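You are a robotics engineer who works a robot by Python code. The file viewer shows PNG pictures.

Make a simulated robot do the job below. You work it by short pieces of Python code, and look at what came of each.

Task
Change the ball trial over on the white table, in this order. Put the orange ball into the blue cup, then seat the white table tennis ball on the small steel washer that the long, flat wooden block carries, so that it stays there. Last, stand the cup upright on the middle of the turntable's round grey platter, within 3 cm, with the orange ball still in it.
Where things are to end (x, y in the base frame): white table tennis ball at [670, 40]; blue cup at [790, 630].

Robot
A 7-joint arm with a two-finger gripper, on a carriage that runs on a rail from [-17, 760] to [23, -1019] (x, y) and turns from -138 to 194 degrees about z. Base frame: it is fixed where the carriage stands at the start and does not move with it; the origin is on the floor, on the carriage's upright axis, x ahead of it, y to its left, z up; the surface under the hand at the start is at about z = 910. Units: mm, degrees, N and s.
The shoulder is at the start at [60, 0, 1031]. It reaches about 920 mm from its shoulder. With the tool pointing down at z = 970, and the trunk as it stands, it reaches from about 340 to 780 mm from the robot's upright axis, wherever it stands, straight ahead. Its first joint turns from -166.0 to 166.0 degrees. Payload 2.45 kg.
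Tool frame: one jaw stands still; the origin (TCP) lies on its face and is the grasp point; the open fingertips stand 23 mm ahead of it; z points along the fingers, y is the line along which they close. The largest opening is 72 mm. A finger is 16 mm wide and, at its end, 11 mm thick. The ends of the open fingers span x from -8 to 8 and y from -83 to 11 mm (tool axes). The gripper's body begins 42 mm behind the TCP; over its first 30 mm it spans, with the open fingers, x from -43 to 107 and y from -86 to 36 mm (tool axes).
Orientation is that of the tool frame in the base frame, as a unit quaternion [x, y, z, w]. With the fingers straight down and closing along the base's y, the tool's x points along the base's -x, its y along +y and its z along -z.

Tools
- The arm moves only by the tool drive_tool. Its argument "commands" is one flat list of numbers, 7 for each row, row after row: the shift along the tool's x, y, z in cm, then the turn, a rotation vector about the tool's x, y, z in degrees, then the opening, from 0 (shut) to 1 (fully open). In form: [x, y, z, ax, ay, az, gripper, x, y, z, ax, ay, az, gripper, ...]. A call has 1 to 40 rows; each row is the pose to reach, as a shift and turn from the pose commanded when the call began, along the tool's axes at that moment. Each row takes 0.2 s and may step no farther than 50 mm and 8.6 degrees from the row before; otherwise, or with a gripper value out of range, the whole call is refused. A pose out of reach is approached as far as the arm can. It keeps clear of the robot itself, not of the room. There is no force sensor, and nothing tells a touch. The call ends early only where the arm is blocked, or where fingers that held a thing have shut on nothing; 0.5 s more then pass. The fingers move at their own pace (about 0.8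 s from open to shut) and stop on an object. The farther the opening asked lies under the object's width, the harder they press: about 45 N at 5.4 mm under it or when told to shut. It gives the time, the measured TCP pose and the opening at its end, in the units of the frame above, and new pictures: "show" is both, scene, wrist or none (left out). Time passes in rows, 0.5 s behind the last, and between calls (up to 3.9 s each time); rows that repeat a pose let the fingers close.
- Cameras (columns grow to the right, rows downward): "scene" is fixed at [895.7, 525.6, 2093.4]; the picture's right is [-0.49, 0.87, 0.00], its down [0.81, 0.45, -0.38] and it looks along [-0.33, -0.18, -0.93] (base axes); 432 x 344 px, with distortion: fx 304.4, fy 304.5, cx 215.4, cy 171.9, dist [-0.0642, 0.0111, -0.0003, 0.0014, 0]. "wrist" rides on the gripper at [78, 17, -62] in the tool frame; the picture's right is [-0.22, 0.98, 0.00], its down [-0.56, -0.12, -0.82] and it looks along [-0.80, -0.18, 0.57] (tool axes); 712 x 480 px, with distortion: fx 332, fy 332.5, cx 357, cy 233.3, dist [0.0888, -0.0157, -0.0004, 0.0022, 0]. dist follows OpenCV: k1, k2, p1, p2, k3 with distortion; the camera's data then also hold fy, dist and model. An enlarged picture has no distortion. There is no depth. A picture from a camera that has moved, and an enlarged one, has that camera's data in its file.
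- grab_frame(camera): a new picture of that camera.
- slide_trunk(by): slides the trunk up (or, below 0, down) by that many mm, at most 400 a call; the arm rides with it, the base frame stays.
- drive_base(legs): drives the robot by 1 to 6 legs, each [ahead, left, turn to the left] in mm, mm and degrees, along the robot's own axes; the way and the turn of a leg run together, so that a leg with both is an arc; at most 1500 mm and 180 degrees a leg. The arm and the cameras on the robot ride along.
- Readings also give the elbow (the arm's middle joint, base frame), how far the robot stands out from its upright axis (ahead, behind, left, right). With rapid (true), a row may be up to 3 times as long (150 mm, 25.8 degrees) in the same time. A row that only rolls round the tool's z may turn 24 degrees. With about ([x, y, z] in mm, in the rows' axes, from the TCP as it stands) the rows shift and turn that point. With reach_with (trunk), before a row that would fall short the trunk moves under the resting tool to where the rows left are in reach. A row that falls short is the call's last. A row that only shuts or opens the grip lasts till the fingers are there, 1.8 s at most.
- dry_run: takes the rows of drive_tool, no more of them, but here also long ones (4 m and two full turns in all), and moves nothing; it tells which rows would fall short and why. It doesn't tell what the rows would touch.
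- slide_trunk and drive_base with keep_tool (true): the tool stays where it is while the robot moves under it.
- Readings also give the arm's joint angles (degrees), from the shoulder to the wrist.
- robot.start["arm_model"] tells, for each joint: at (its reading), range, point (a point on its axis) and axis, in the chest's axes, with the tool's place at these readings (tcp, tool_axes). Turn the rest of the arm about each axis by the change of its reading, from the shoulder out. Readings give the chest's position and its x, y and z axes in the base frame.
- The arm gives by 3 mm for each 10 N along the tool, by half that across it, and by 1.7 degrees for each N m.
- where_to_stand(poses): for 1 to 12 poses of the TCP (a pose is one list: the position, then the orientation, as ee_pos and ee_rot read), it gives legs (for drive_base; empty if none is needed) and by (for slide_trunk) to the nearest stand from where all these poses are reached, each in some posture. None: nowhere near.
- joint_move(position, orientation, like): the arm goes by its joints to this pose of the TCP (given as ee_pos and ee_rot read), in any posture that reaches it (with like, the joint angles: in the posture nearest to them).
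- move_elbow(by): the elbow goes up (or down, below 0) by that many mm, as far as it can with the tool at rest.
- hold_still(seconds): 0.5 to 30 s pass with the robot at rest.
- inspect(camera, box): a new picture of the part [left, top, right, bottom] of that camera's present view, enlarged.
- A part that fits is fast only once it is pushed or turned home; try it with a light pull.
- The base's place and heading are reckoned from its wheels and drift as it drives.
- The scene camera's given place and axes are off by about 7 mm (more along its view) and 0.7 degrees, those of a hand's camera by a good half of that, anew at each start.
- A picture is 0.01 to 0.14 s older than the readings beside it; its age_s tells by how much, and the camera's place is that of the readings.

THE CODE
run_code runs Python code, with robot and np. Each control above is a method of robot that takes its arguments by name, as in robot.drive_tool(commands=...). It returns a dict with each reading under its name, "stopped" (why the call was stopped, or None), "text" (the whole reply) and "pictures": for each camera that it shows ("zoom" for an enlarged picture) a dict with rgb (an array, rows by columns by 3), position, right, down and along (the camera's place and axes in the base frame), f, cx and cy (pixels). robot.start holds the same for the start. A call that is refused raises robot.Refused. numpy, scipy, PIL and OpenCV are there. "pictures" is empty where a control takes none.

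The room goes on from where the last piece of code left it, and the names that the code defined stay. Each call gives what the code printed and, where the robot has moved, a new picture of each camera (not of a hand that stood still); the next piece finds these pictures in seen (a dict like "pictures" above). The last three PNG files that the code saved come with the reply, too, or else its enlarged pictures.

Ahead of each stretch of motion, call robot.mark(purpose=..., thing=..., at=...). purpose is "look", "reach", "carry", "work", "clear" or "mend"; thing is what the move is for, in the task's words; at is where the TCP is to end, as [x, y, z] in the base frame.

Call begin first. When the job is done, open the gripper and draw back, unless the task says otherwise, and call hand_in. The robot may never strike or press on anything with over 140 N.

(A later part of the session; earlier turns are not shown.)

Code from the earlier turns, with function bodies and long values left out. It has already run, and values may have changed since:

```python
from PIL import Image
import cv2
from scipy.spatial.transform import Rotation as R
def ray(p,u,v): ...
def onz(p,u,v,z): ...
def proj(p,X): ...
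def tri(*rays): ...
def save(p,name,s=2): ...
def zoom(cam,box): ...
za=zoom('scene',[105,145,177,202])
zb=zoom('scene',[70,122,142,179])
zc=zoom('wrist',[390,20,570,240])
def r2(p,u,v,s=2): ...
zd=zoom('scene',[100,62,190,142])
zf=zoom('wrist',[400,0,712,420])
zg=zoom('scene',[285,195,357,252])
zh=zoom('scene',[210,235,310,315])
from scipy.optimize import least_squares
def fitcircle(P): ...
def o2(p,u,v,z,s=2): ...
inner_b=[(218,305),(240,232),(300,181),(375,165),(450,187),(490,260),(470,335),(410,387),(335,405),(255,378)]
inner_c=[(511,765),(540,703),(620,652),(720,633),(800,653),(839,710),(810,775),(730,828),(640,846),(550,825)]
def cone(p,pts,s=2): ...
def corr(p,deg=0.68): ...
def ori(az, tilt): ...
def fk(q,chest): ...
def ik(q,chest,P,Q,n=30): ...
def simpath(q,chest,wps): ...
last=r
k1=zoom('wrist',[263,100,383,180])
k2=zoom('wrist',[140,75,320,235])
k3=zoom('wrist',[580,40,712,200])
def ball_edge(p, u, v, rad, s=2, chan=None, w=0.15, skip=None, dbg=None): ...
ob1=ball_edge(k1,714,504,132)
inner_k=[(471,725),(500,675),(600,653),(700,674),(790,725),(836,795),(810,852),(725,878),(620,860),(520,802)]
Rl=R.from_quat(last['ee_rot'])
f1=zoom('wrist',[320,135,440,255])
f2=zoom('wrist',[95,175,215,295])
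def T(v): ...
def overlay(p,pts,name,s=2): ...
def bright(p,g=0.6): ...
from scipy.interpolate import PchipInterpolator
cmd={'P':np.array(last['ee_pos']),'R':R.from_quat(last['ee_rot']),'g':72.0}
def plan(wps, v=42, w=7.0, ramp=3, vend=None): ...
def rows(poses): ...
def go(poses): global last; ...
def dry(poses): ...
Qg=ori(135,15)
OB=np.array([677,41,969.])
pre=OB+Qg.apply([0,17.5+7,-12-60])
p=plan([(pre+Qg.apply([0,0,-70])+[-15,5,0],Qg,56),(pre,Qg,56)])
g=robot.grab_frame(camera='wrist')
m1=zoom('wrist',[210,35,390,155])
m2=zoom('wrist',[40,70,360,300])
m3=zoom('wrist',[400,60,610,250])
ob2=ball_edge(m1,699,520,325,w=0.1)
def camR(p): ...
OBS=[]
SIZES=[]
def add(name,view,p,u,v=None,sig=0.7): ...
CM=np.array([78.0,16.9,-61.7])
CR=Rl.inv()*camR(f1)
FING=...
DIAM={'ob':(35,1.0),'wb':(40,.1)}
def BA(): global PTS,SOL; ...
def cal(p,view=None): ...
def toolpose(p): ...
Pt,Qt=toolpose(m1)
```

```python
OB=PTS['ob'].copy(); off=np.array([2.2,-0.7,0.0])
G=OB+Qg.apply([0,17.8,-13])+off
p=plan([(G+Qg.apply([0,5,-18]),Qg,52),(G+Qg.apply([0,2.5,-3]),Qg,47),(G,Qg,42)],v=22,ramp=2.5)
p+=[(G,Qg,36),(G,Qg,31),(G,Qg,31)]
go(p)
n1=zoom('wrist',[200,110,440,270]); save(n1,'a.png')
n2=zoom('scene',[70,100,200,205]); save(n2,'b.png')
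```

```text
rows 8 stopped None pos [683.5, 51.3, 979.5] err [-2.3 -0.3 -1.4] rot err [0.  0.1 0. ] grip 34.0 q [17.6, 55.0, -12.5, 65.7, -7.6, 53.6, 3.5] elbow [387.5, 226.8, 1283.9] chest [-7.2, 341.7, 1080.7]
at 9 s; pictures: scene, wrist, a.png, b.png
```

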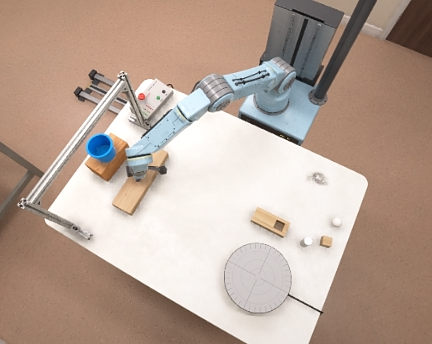

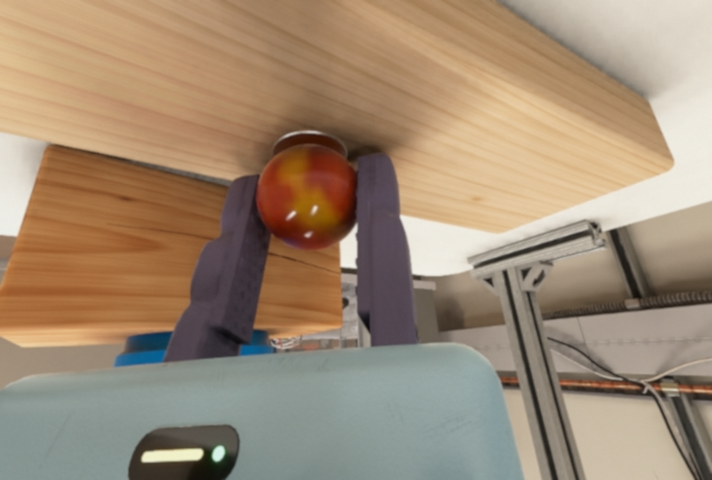

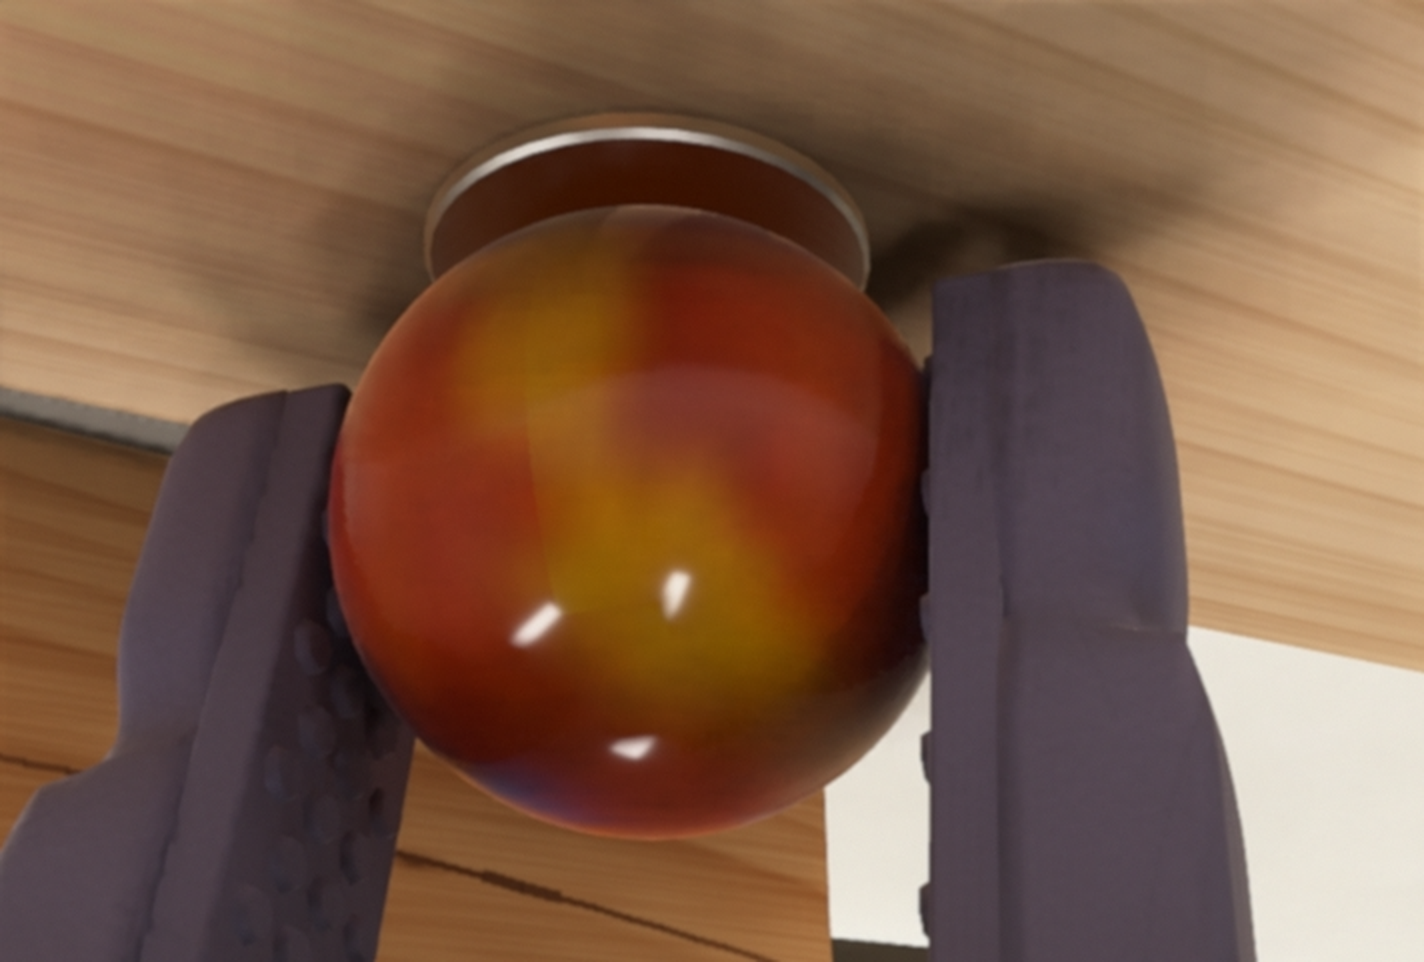

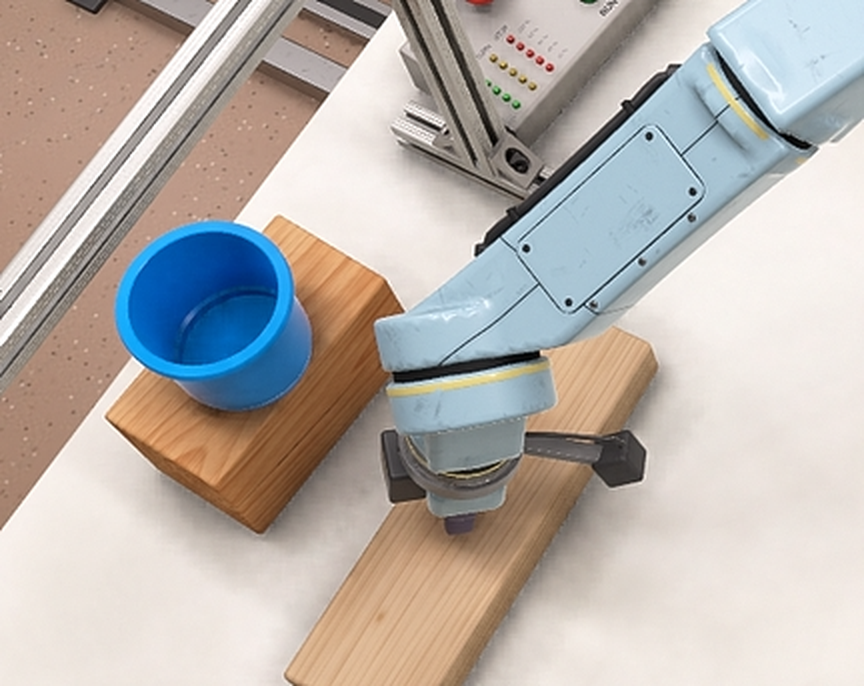

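```python
ob3=ball_edge(n1,642,520,315,w=0.08,skip=[(0,30),(330,360)])
c=ball_edge(cal(n1),642,520,315,w=0.08,skip=[(0,30),(330,360)]); Xb=c[0]+c[1]*17.5/np.sin(c[2]); Pt,Qt=toolpose(n1)
bt=Qt.inv().apply(Xb-Pt); print(Xb,'in tool',bt)
REF=dict(cmdP=cmd['P'].copy(),bt=bt.copy(),cam=n1)
def box(x,y,z,st=3):
    g=np.array(np.meshgrid(*[np.linspace(a,b,max(2,int(abs(b-a)/st)+1)) for a,b in (x,y,z)])).reshape(3,-1).T; return g
def fingers(op):
    f=np.r_[box((-8,8),(0,11),(14,23)),box((-8.5,8.5),(0,12.5),(-5,14)),box((-9,9),(0,15),(-42,-5))]
    m=f.copy();m[:,1]=-op-m[:,1];return f,m
BODY=np.r_[box((-20,20),(-86,36),(-82,-42),6),box((-43,-17),(-22,22),(-88,-42),6),box((62,107),(-3,36),(-92,-42),6),box((-40,40),(-40,40),(-150,-82),10)]
CUP=np.array([671,-111,1071.5])
def cupdist(X,C=None):
    C=CUP if C is None else C
    r=np.linalg.norm(X[:,:2]-C[:2],axis=1);z=X[:,2]-C[2]
    def rect(r0,r1,z0,z1): 
        dr=np.maximum(r0-r,r-r1);dz=np.maximum(z0-z,z-z1);return np.hypot(np.maximum(dr,0),np.maximum(dz,0))+np.minimum(np.maximum(dr,dz),0)
    return np.minimum(rect(42.5,51,-6,0),rect(42,45,-73,0)).min()
def bardist(X):
    y=X[:,1]-(-91.6+(X[:,0]-459)*12.6/511)
    return np.hypot(np.maximum(np.abs(y)-10,0),np.maximum(np.abs(X[:,2]-1243)-16,0)).min()
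def clear(P,Q,op):
    f,m=fingers(op);return dict(fix=cupdist(P+Q.apply(f)),mov=cupdist(P+Q.apply(m)),body=cupdist(P+Q.apply(BODY)),bar=bardist(P+Q.apply(BODY)),wrist=bardist((P+Q.apply([0,0,-181]))[None])-60)
from scipy.optimize import minimize
for tilt in (35,40,45):
  Q=ori(105,tilt)
  for dep in (5,10,15,20,25):
    def fun(a):
        B=CUP+[a[0],a[1],-dep];c=clear(B-Q.apply(bt),Q,40);return -min(c['fix'],c['mov'],c['body'],cupdist(B[None])-17.5)
    s=minimize(fun,[3,-5],method='Nelder-Mead',options=dict(xatol=.2,fatol=.1,initial_simplex=[[3,-5],[7,-5],[3,-10]]))
    print(tilt,dep,s.x,round(-s.fun,1),{k:round(v) for k,v in clear(CUP+[*s.x,-dep]-Q.apply(bt),Q,40).items()})
```

```text
inliers 54 75
inliers 54 75
[675.3  37.6 968. ] in tool [  1.2 -17.4  13.5]
35 5 [ 3.2 -2.1] 7.1 {'fix': 7, 'mov': 7, 'body': 30, 'bar': 16, 'wrist': 15}
35 10 [ 4.2 -5.5] 5.5 {'fix': 5, 'mov': 5, 'body': 25, 'bar': 15, 'wrist': 12}
35 15 [ 4.4 -6.6] 4.7 {'fix': 5, 'mov': 5, 'body': 20, 'bar': 17, 'wrist': 11}
35 20 [ 4.9 -8. ] 3.9 {'fix': 4, 'mov': 4, 'body': 15, 'bar': 21, 'wrist': 11}
35 25 [ 5.3 -9.5] 3.1 {'fix': 3, 'mov': 3, 'body': 10, 'bar': 25, 'wrist': 10}
40 5 [ 3.8 -3.8] 6.2 {'fix': 6, 'mov': 6, 'body': 25, 'bar': 27, 'wrist': 27}
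40 10 [ 4.4 -6.1] 4.9 {'fix': 5, 'mov': 5, 'body': 20, 'bar': 29, 'wrist': 25}
40 15 [ 4.8 -7.8] 4.0 {'fix': 4, 'mov': 4, 'body': 15, 'bar': 30, 'wrist': 25}
40 20 [ 5.2 -9.3] 3.0 {'fix': 3, 'mov': 3, 'body': 10, 'bar': 32, 'wrist': 25}
40 25 [  5.7 -11. ] 1.9 {'fix': 2, 'mov': 2, 'body': 5, 'bar': 35, 'wrist': 25}
45 5 [ 4.1 -5.1] 5.4 {'fix': 5, 'mov': 5, 'body': 21, 'bar': 39, 'wrist': 40}
45 10 [ 4.6 -7.1] 4.4 {'fix': 4, 'mov': 4, 'body': 16, 'bar': 41, 'wrist': 39}
45 15 [ 5.2 -9.1] 3.2 {'fix': 3, 'mov': 3, 'body': 11, 'bar': 43, 'wrist': 39}
45 20 [  5.7 -11. ] 1.9 {'fix': 2, 'mov': 2, 'body': 6, 'bar': 45, 'wrist': 39}
45 25 [  6.2 -13. ] 0.6 {'fix': 1, 'mov': 1, 'body': 1, 'bar': 47, 'wrist': 39}
at 9 s; pictures: none, as the robot has not moved
```

```python
Qd=ori(105,42)
def at(B,Q,b=None): return np.array(B,float)-Q.apply(bt if b is None else b)+off
Qa,Qb=ori(131,19),ori(112,36)
p=plan([(at([675,37,1005],Qa),Qa,31),(at([675,10,1085],Qb),Qb,31),(at([674,-50,1106],Qd),Qd,31),(at([672,-98,1094],Qd),Qd,31)],v=35,ramp=3)
cs=[clear(P-off,Q,34) for P,Q,g in p]
for (P,Q,g),c in zip(p,cs): print(P,{k:round(v) for k,v in c.items()},round(cupdist((P-off+Q.apply(bt))[None])-17.5))
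dry(p)
if min(min(c.values()) for c in cs)>8:
    robot.mark(purpose='carry',thing='orange ball',at=[float(x) for x in at(CUP+[5,-8,-15],Qd)])
    go(p)
    n3=zoom('wrist',[100,20,520,300]); save(n3,'a.png')
    n4=zoom('scene',[60,105,160,185]); save(n4,'b.png')
```

```text
[686.3  51.5 988.8] {'fix': 113, 'mov': 80, 'body': 62, 'bar': 132, 'wrist': 116} 89
[ 687.6   50.8 1008. ] {'fix': 109, 'mov': 77, 'body': 60, 'bar': 125, 'wrist': 115} 86
[ 688.9   48.3 1035.3] {'fix': 105, 'mov': 75, 'body': 66, 'bar': 122, 'wrist': 121} 84
[ 689.7   43.3 1058. ] {'fix': 95, 'mov': 70, 'body': 79, 'bar': 122, 'wrist': 129} 75
[ 690.3   35.8 1077. ] {'fix': 83, 'mov': 60, 'body': 92, 'bar': 118, 'wrist': 136} 66
[ 690.7   24.5 1094.1] {'fix': 70, 'mov': 52, 'body': 102, 'bar': 109, 'wrist': 139} 56
[ 690.8   -0.9 1109.1] {'fix': 50, 'mov': 38, 'body': 102, 'bar': 86, 'wrist': 126} 37
[ 690.9  -33.9 1116.7] {'fix': 31, 'mov': 25, 'body': 89, 'bar': 59, 'wrist': 100} 20
[ 690.2  -63.1 1113.6] {'fix': 20, 'mov': 20, 'body': 69, 'bar': 38, 'wrist': 71} 14
[ 689.3  -80.2 1107.7] {'fix': 14, 'mov': 20, 'body': 57, 'bar': 30, 'wrist': 54} 17
[ 688.9  -86.3 1104.8] {'fix': 13, 'mov': 20, 'body': 51, 'bar': 27, 'wrist': 48} 19
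every row is in reach
rows 11 stopped None pos [685.4, -86.9, 1106.6] err [-3.5 -0.6  1.8] rot err [-0.1 -0.  -0.1] grip 34.0 q [14.4, 58.6, -36.9, 49.2, -13.4, 54.7, 33.3] elbow [400.4, 233.0, 1265.7] chest [-7.1, 341.6, 1080.8]
at 12 s; pictures: scene, wrist, a.png, b.png
```

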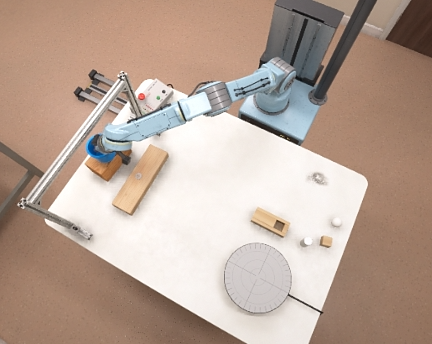

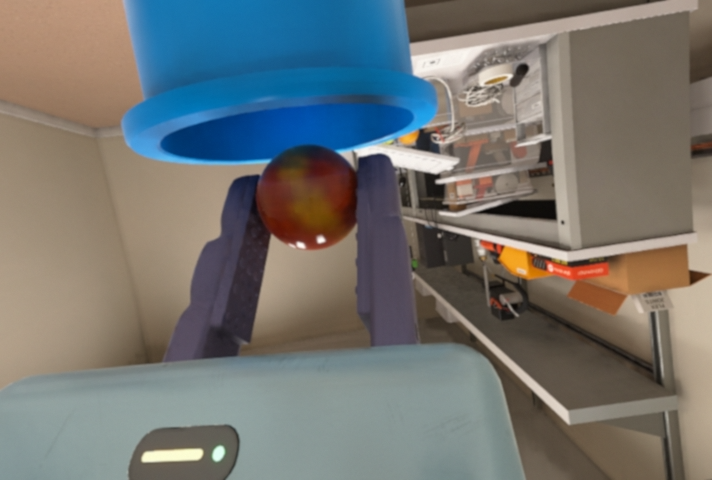

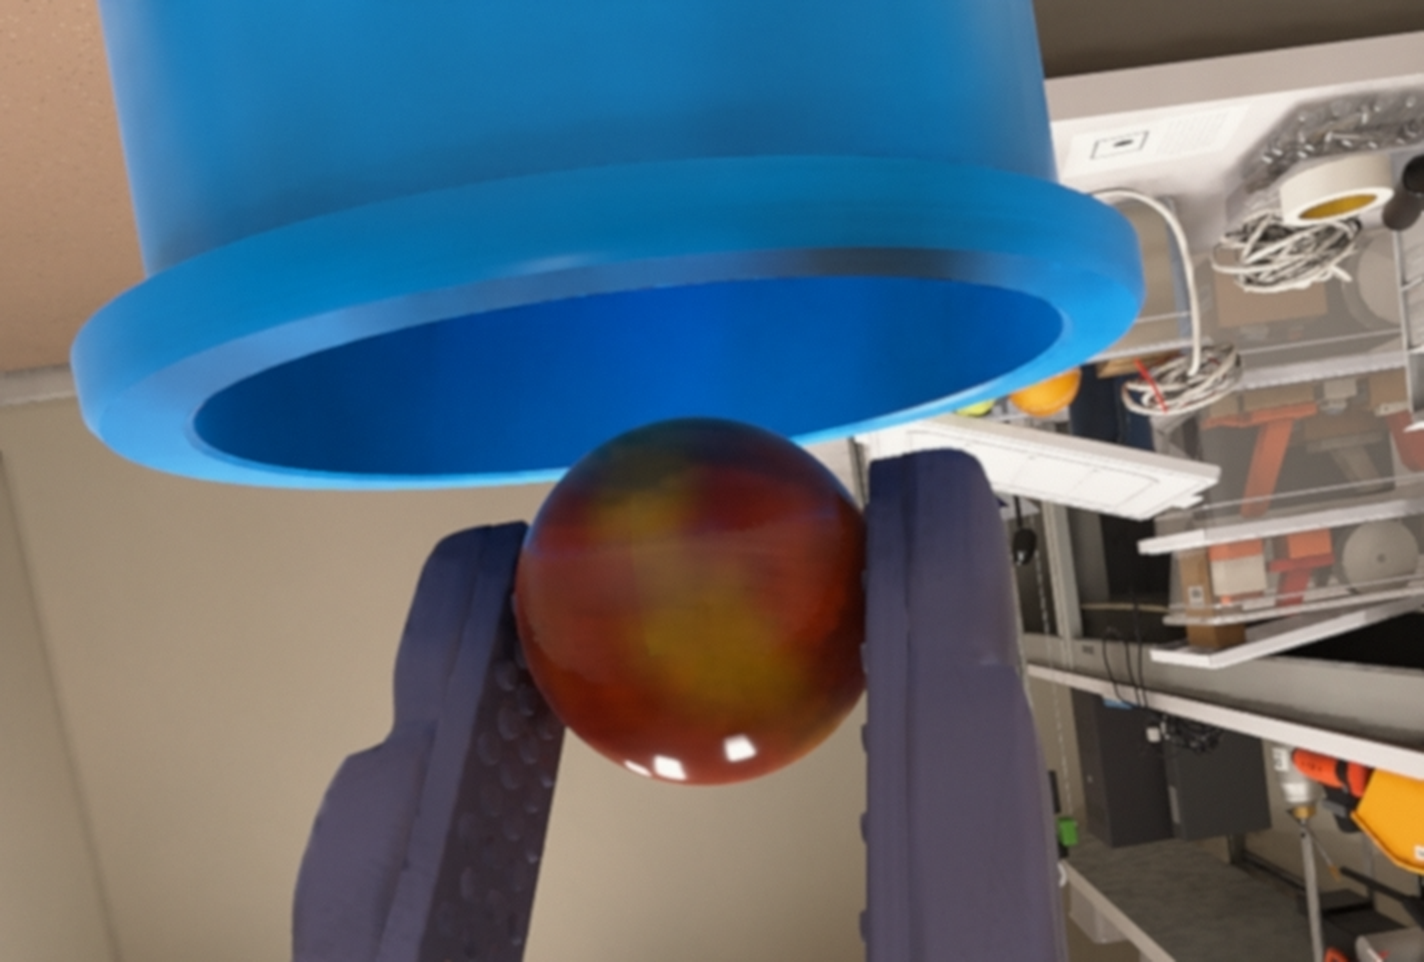

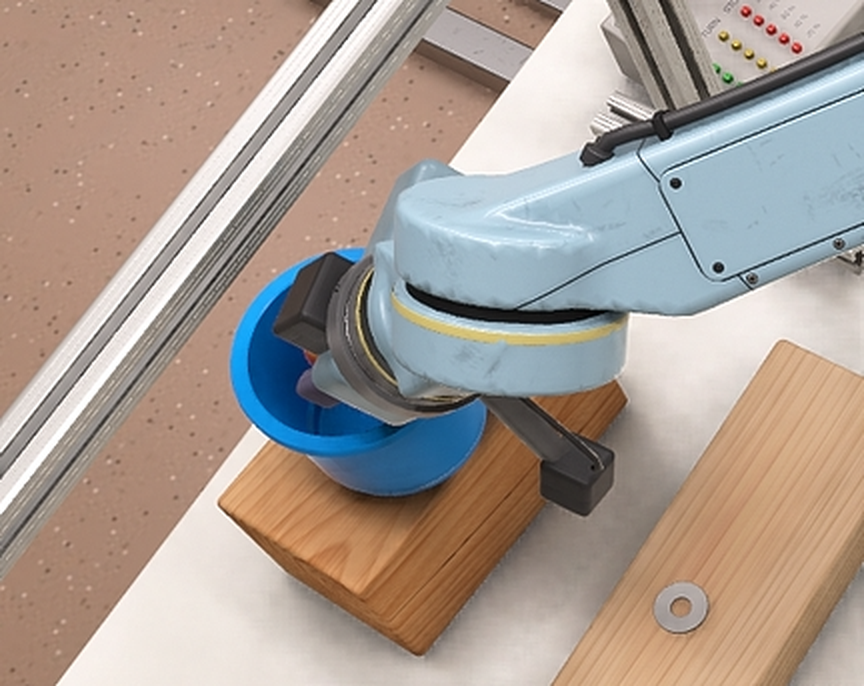

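```python
inner_n=[(193,425),(240,383),(350,340),(500,307),(700,283),(880,277),(1010,293),(1062,325),(1020,364),(900,408),(520,468),(400,474),(260,460)]
for z in (1068,1069,1070,1071,1072,1073): print(z,fitcircle([o2(cal(n3),*q,z) for q in inner_n]))
wz=zoom('scene',[117,160,157,192]); save(wz,'b.png')
def circ(C,r,n=48): return [np.array(C)+[r*np.cos(a),r*np.sin(a),0] for a in np.linspace(0,2*np.pi,n,endpoint=False)]
def overlay(p,pts,name,s=2):
    I=np.array(Image.fromarray(p['rgb']).resize((p['rgb'].shape[1]*s,p['rgb'].shape[0]*s),Image.LANCZOS))
    for X in pts:
        q=(proj(p,X)+.5)*s-.5; cv2.drawMarker(I,(int(round(q[0])),int(round(q[1]))),(0,255,0),cv2.MARKER_CROSS,7,1)
    Image.fromarray(I).save(name)
overlay(cal(n3),circ(CUP,42.5)+circ(CUP-[0,0,6],50.5)+circ(CUP-[0,0,25],44),'a.png')
overlay(cal(wz,'s'),circ([673.4,37.3,951.8],12.5,16)+circ([673.4,37.3,951.8],5,8),'b.png')
```

```text
1068 (array([ 669.1, -137.4,   50.3]), np.float64(1.7658407114562422))
1069 (array([ 669.4, -132.1,   48.6]), np.float64(1.704310526804612))
1070 (array([ 669.8, -126.8,   46.8]), np.float64(1.642780339962414))
1071 (array([ 670.1, -121.5,   45. ]), np.float64(1.5812501575579674))
1072 (array([ 670.4, -116.1,   43.3]), np.float64(1.5197199702328632))
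1073 (array([ 670.7, -110.8,   41.5]), np.float64(1.4581897850510828))
at 12 s; pictures: a.png, b.png
```

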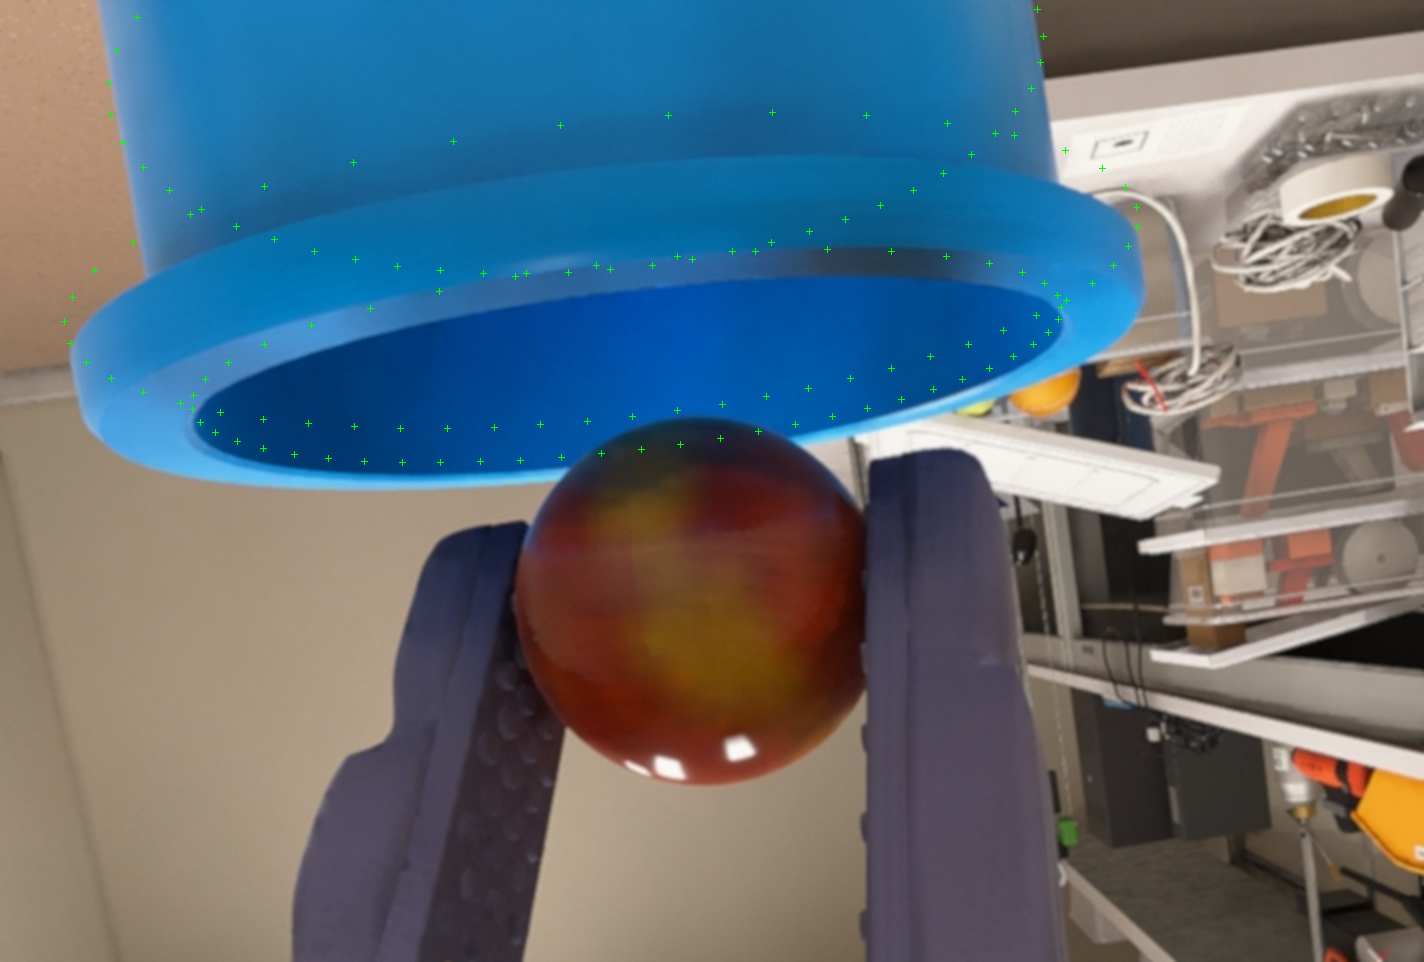

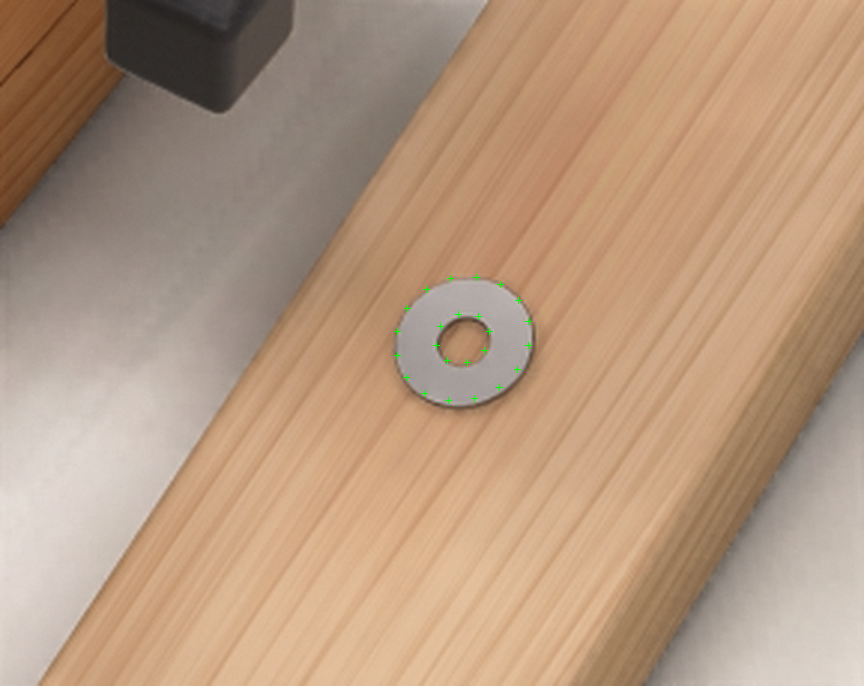

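```python
CUP=np.array([671,-112,1072.5])
Pt,Qt=toolpose(n3); print(Pt-cmd['P'])
off=cmd['P']-(Pt+np.array(last['ee_pos']))/2; offC=off.copy(); print(off)
D=at(CUP+[4.8,-8.3,-15],Qd); print(clear(D-off,Qd,39.5))
p=plan([(D,Qd,31)],v=18,ramp=2.5)
print([round(min(clear(P-off,Q,34).values())) for P,Q,g in p])
go(p)
robot.mark(purpose='clear',thing='orange ball',at=[float(x) for x in D+Qd.apply([0,0,-70])])
go([(D,Qd,39.5)])
n3b=zoom('wrist',[100,100,520,380]); save(n3b,'a.png')
n4=zoom('scene',[60,105,160,185]); save(n4,'b.png')
```

```text
[-0.9  0.4  0.9]
[ 2.2  0.1 -1.4]
{'fix': np.float64(3.8287477255793334), 'mov': np.float64(4.036669371593376), 'body': np.float64(13.659729055279513), 'bar': np.float64(34.06559396162133), 'wrist': np.float64(29.06818798607027)}
[11, 8, 6, 4, 4]
rows 5 stopped None pos [689.9, -106.3, 1066.7] err [-2.8  1.5 -0.3] rot err [-0.1 -0.  -0.1] grip 34.0 q [16.8, 62.9, -36.0, 46.7, -12.2, 52.2, 34.5] elbow [405.8, 213.6, 1239.0] chest [-7.2, 341.7, 1080.7]
rows 1 stopped None pos [689.9, -106.3, 1066.8] err [-2.8  1.5 -0.2] rot err [-0.1 -0.  -0.1] grip 40.0 q [16.8, 62.9, -36.0, 46.6, -12.2, 52.2, 34.4] elbow [405.8, 213.6, 1239.0] chest [-7.1, 341.7, 1080.8]
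at 15 s; pictures: scene, wrist, a.png, b.png
```

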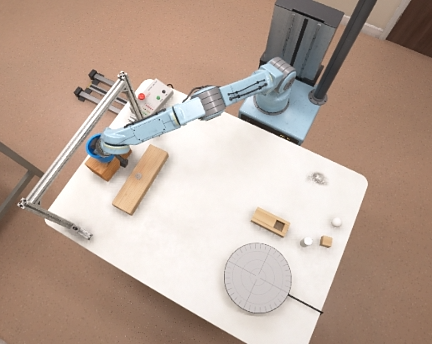

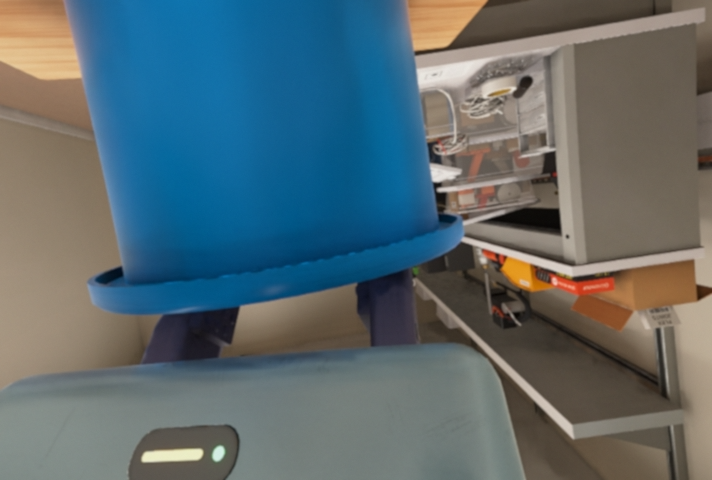

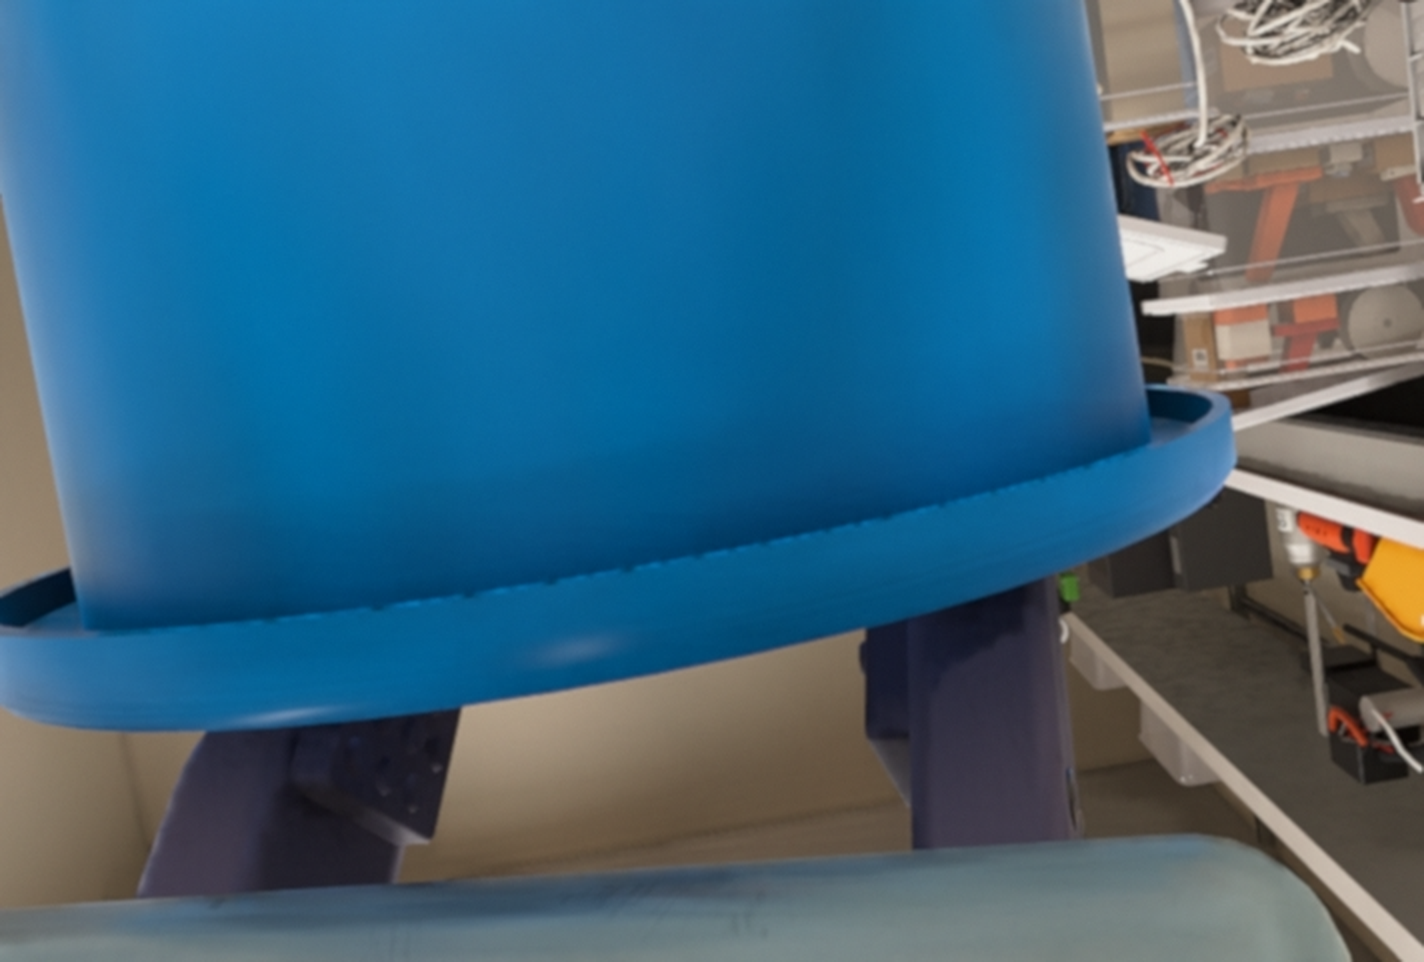

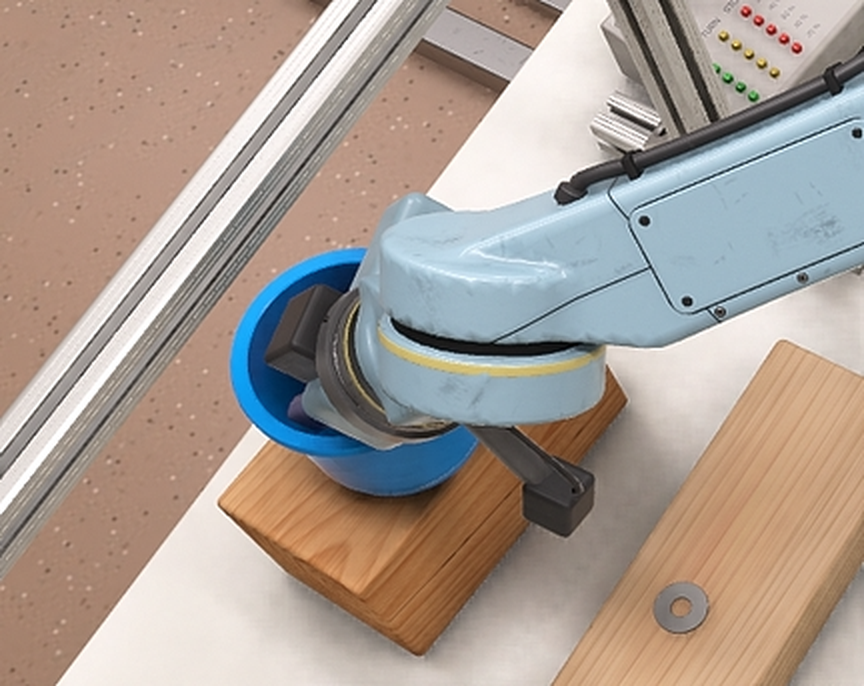

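```python
wbs=ball_edge(cal(zg,'s'),615,324,64,w=0.1); WB=wbs[0]+wbs[1]*(933-wbs[0][2])/wbs[1][2]; print(WB, o2(cal(zg,'s'),615,324,933))
E1=D+[-3,18,30];E2=D+[-12,75,45]
p=plan([(E1,Qd,39.5),(E2,Qd,39.5)],v=32,ramp=2.2)
print([{k:round(v) for k,v in clear(P-off,Q,40).items()} for P,Q,g in p])
robot.mark(purpose='clear',thing='orange ball',at=[float(x) for x in E2])
go(p)
Qw=ori(205,15)
pre=WB+Qw.apply([0,20+8,-13-62])
p=plan([([630,200,1125],ori(135,32),48),([470,700,1085],ori(192,17),60),(pre+Qw.apply([0,0,-25])+[0,-10,0],ori(203,15),60),(pre,Qw,60)],v=48,ramp=3); dry(p)
if last['stopped'] is None:
    robot.mark(purpose='reach',thing='white table tennis ball',at=[float(x) for x in WB+Qw.apply([0,20,-13])])
    go(p)
    q1=zoom('wrist',[190,20,410,167]); save(q1,'a.png'); print(proj(cal(q1),WB)*2)
    q2=zoom('scene',[70,122,160,194]); save(q2,'b.png')
```

```text
inliers 76 90
[455.  803.7 933. ] [454.6 803.8 933. ]
[{'fix': 5, 'mov': 6, 'body': 23, 'bar': 30, 'wrist': 30}, {'fix': 9, 'mov': 12, 'body': 43, 'bar': 27, 'wrist': 42}, {'fix': 15, 'mov': 15, 'body': 66, 'bar': 41, 'wrist': 71}, {'fix': 22, 'mov': 19, 'body': 82, 'bar': 55, 'wrist': 93}, {'fix': 27, 'mov': 24, 'body': 88, 'bar': 61, 'wrist': 101}]
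rows 5 stopped None pos [678.4, -30.6, 1113.1] err [-2.3  2.2  1.1] rot err [-0.1 -0.  -0.1] grip 40.0 q [6.2, 53.4, -39.6, 61.2, -14.3, 50.4, 38.6] elbow [388.9, 282.8, 1300.0] chest [-7.2, 341.6, 1080.7]
every row is in reach
rows 23 stopped None pos [425.3, 823.1, 1005.1] err [-0.3  2.2 -0.3] rot err [-0.1  0.2  0. ] grip 58.5 q [-54.6, 41.1, -1.1, 89.4, -21.9, 43.1, 25.8] elbow [221.7, 581.5, 1359.4] chest [-7.2, 341.7, 1080.7]
[681.9 495.3]
at 21 s; pictures: scene, wrist, a.png, b.png
```

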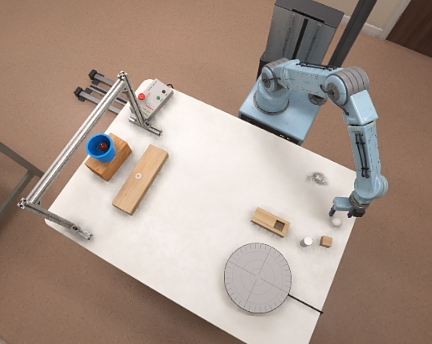

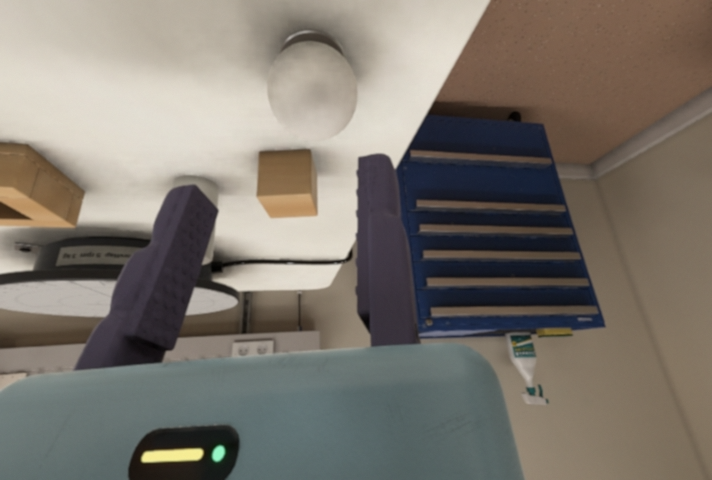

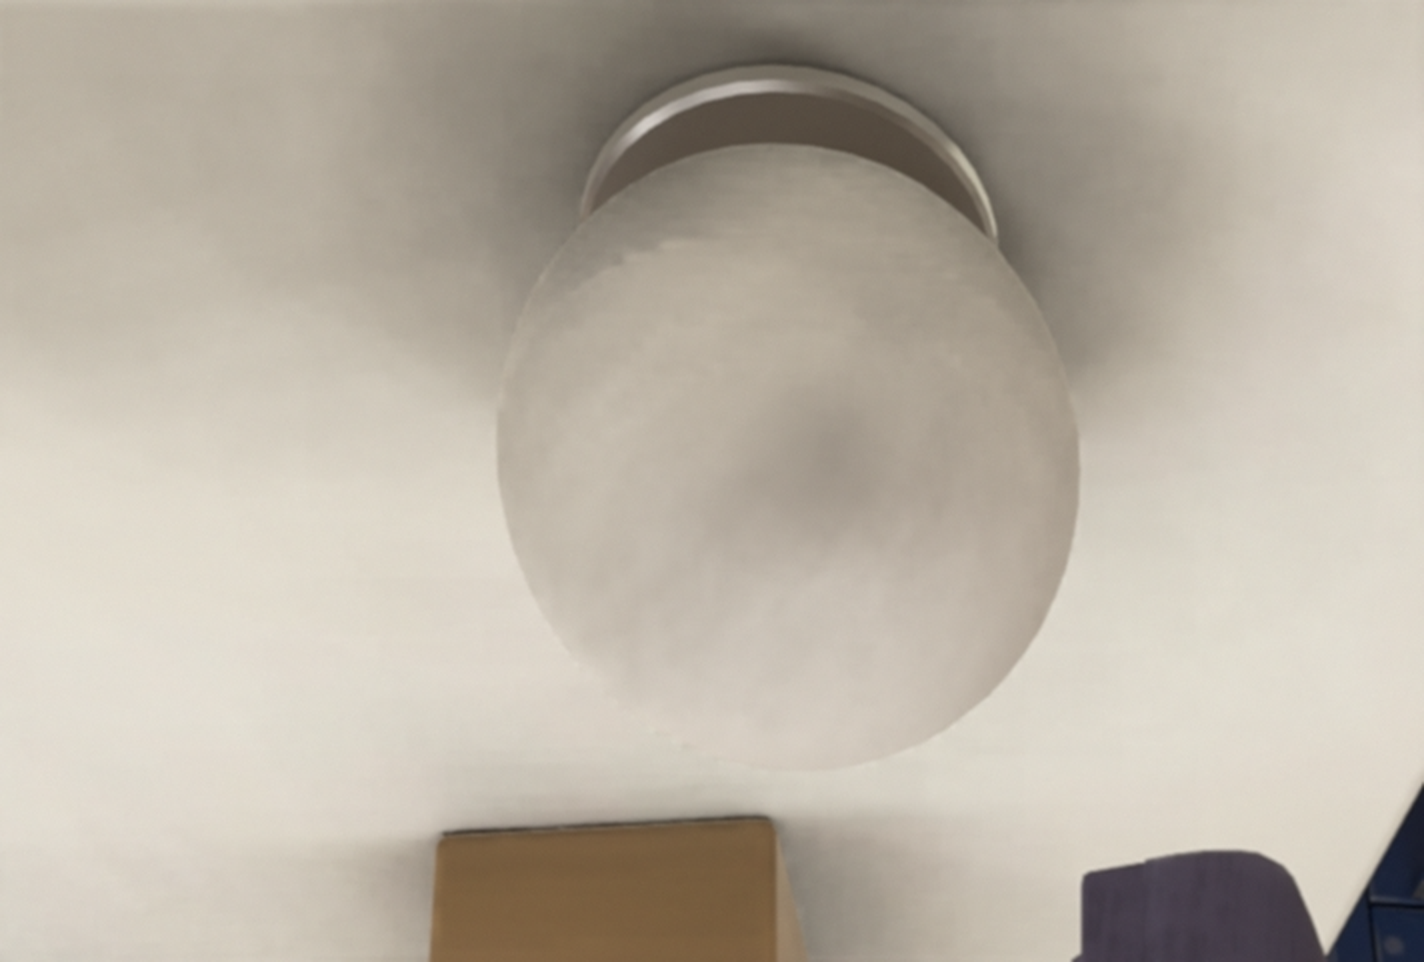

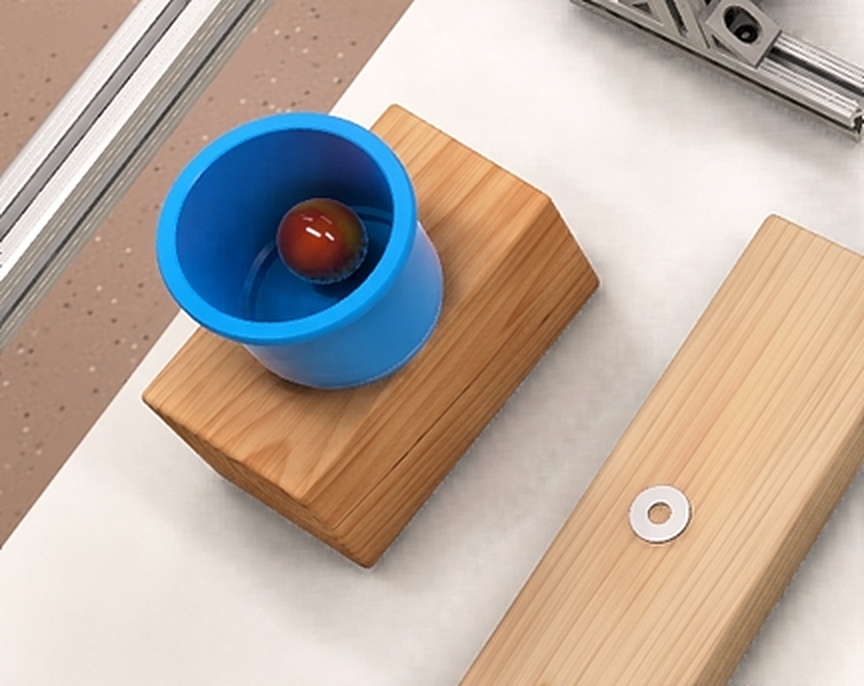

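```python
c=ball_edge(cal(q1),789,457,302,w=0.08,dbg='a.png'); WB2=c[0]+c[1]*20/np.sin(c[2]); print(WB2)
c2=cone(cal(q1),[(497,450),(775,143),(1080,470),(812,770),(582,218),(998,247),(990,696),(545,622)]); print(c2[0]+c2[1]*20/np.sin(c2[2]))
Pt,Qt=toolpose(q1); print('tool',Pt,Pt-cmd['P'],np.degrees((Qt*Qw.inv()).as_rotvec()),'ball in tool',Qt.inv().apply(WB2-Pt))
q3=zoom('wrist',[0,130,340,340]); save(q3,'b.png')
q4=zoom('scene',[300,165,390,237]); overlay(cal(q4,'s'),[Pt+Qt.apply(v) for v in ([7,0,23],[-7,0,23],[7,-58.5,23],[-7,-58.5,23])],'c.png')
```

```text
inliers 78 90
[454.8 811.2 929.9]
[454.4 811.2 930.3]
tool [ 425.9  822.6 1005.2] [ 0.4  1.7 -0.3] [-0.   0.1  0.2] ball in tool [ -1.3 -22.6  78.2]
at 21 s; pictures: a.png, b.png, c.png
```

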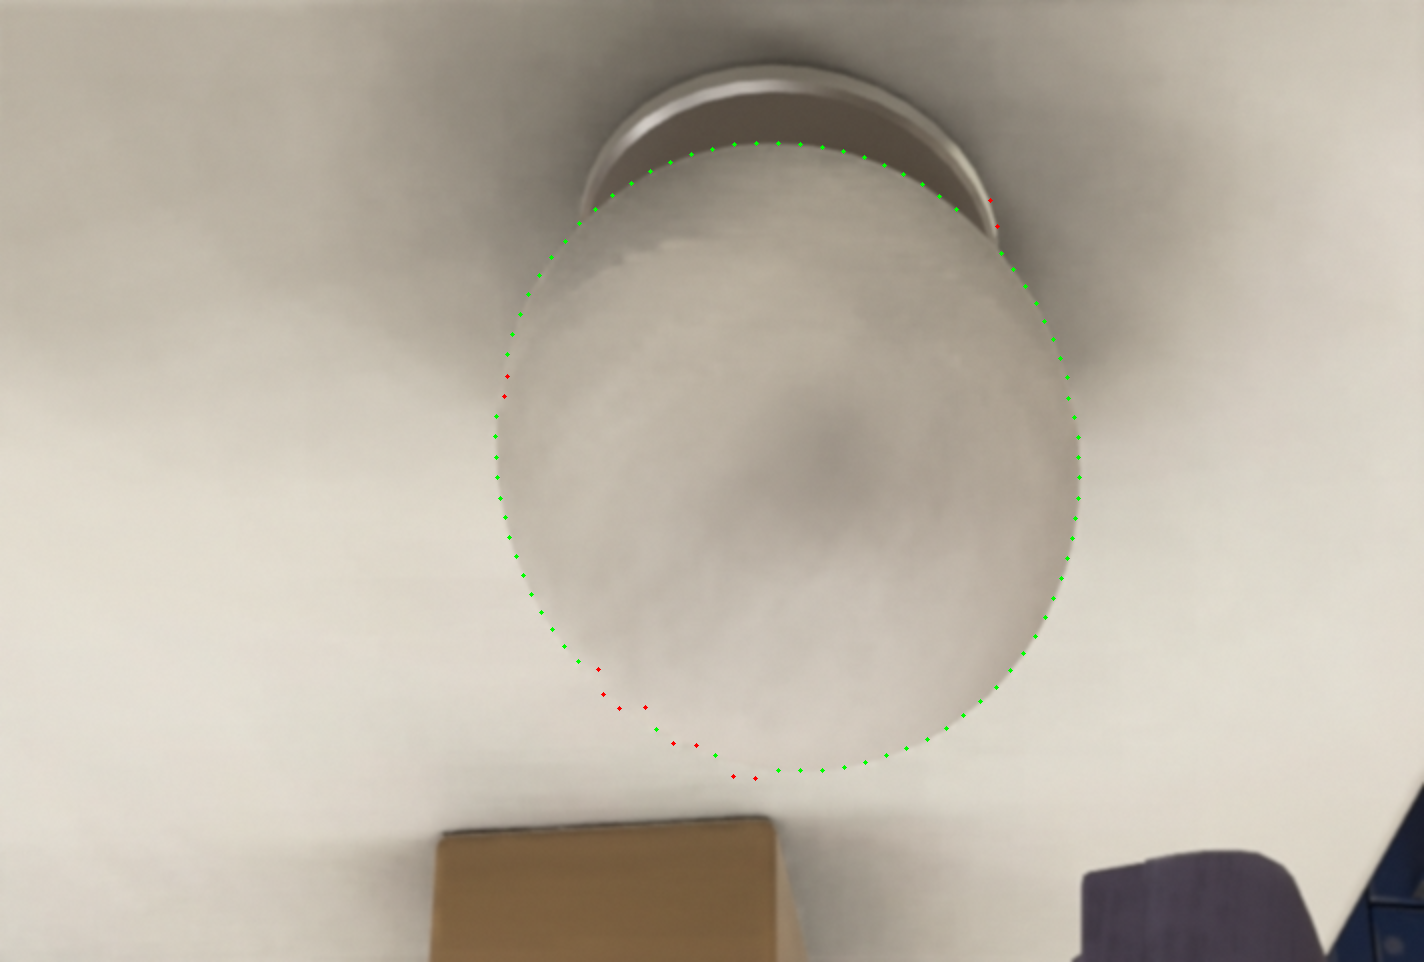

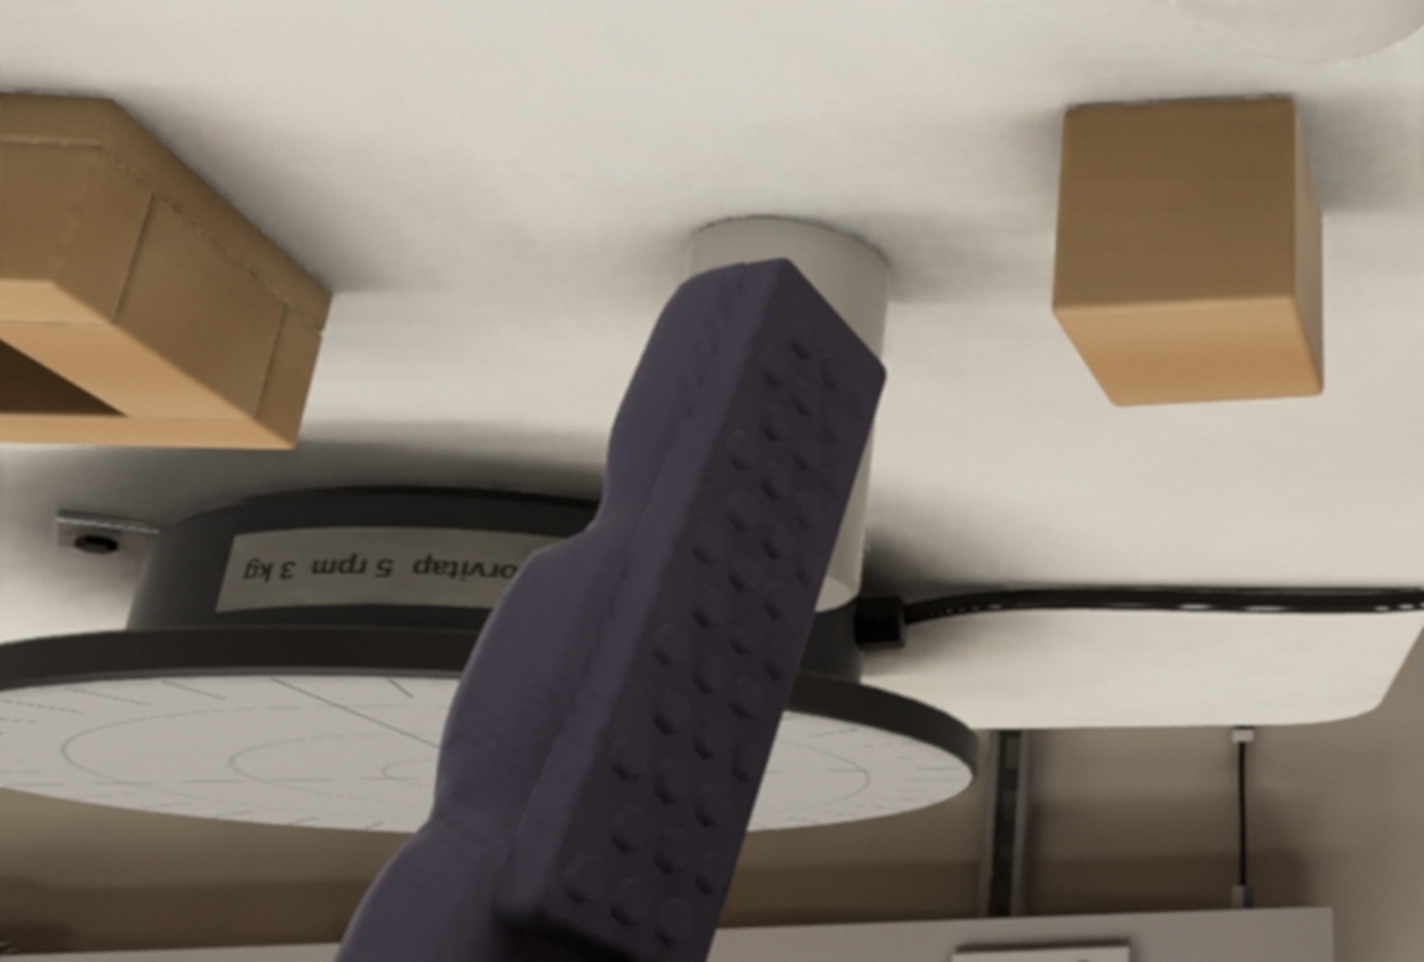

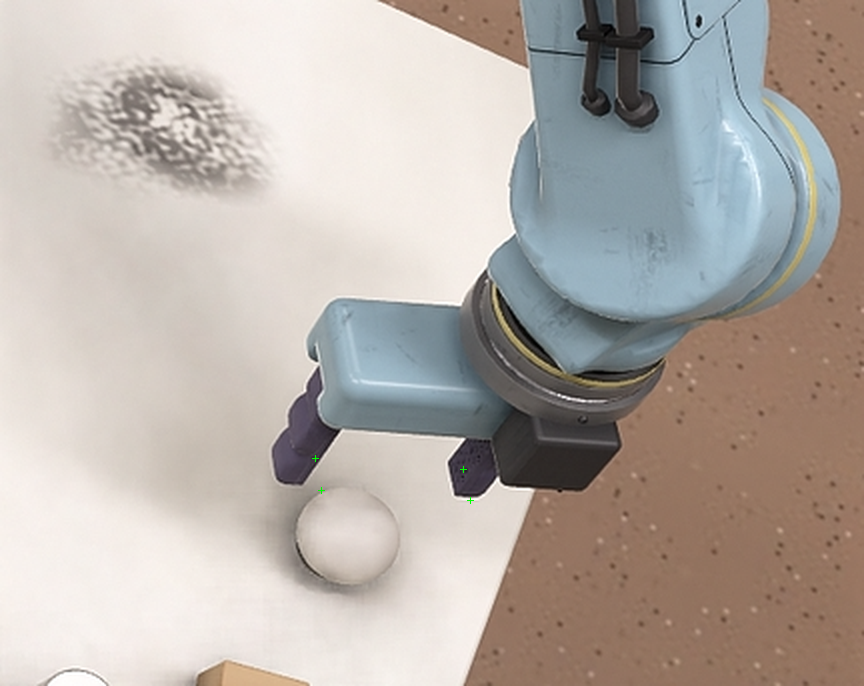

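```python
WB=np.array([454.6,811.2,930.1]); off=np.array([-0.2,-1.3,0.8])
G=WB+Qw.apply([0,20.4,-12])+off
p=plan([(G+Qw.apply([0,6,-30]),Qw,58),(G+Qw.apply([0,3,-3]),Qw,52),(G,Qw,47)],v=22,ramp=2.5)
p+=[(G,Qw,42.5),(G,Qw,37.7)]
go(p)
q5=zoom('wrist',[190,110,430,270]); save(q5,'a.png')
```

```text
rows 8 stopped None pos [442.7, 826.5, 944.8] err [-0.3 -0.6  2.3] rot err [-0.   0.  -0.1] grip 38.8 q [-53.8, 48.0, -1.5, 87.7, -20.8, 36.6, 27.9] elbow [244.2, 608.3, 1327.0] chest [-7.2, 341.7, 1080.7]
at 23 s; pictures: scene, wrist, a.png
```

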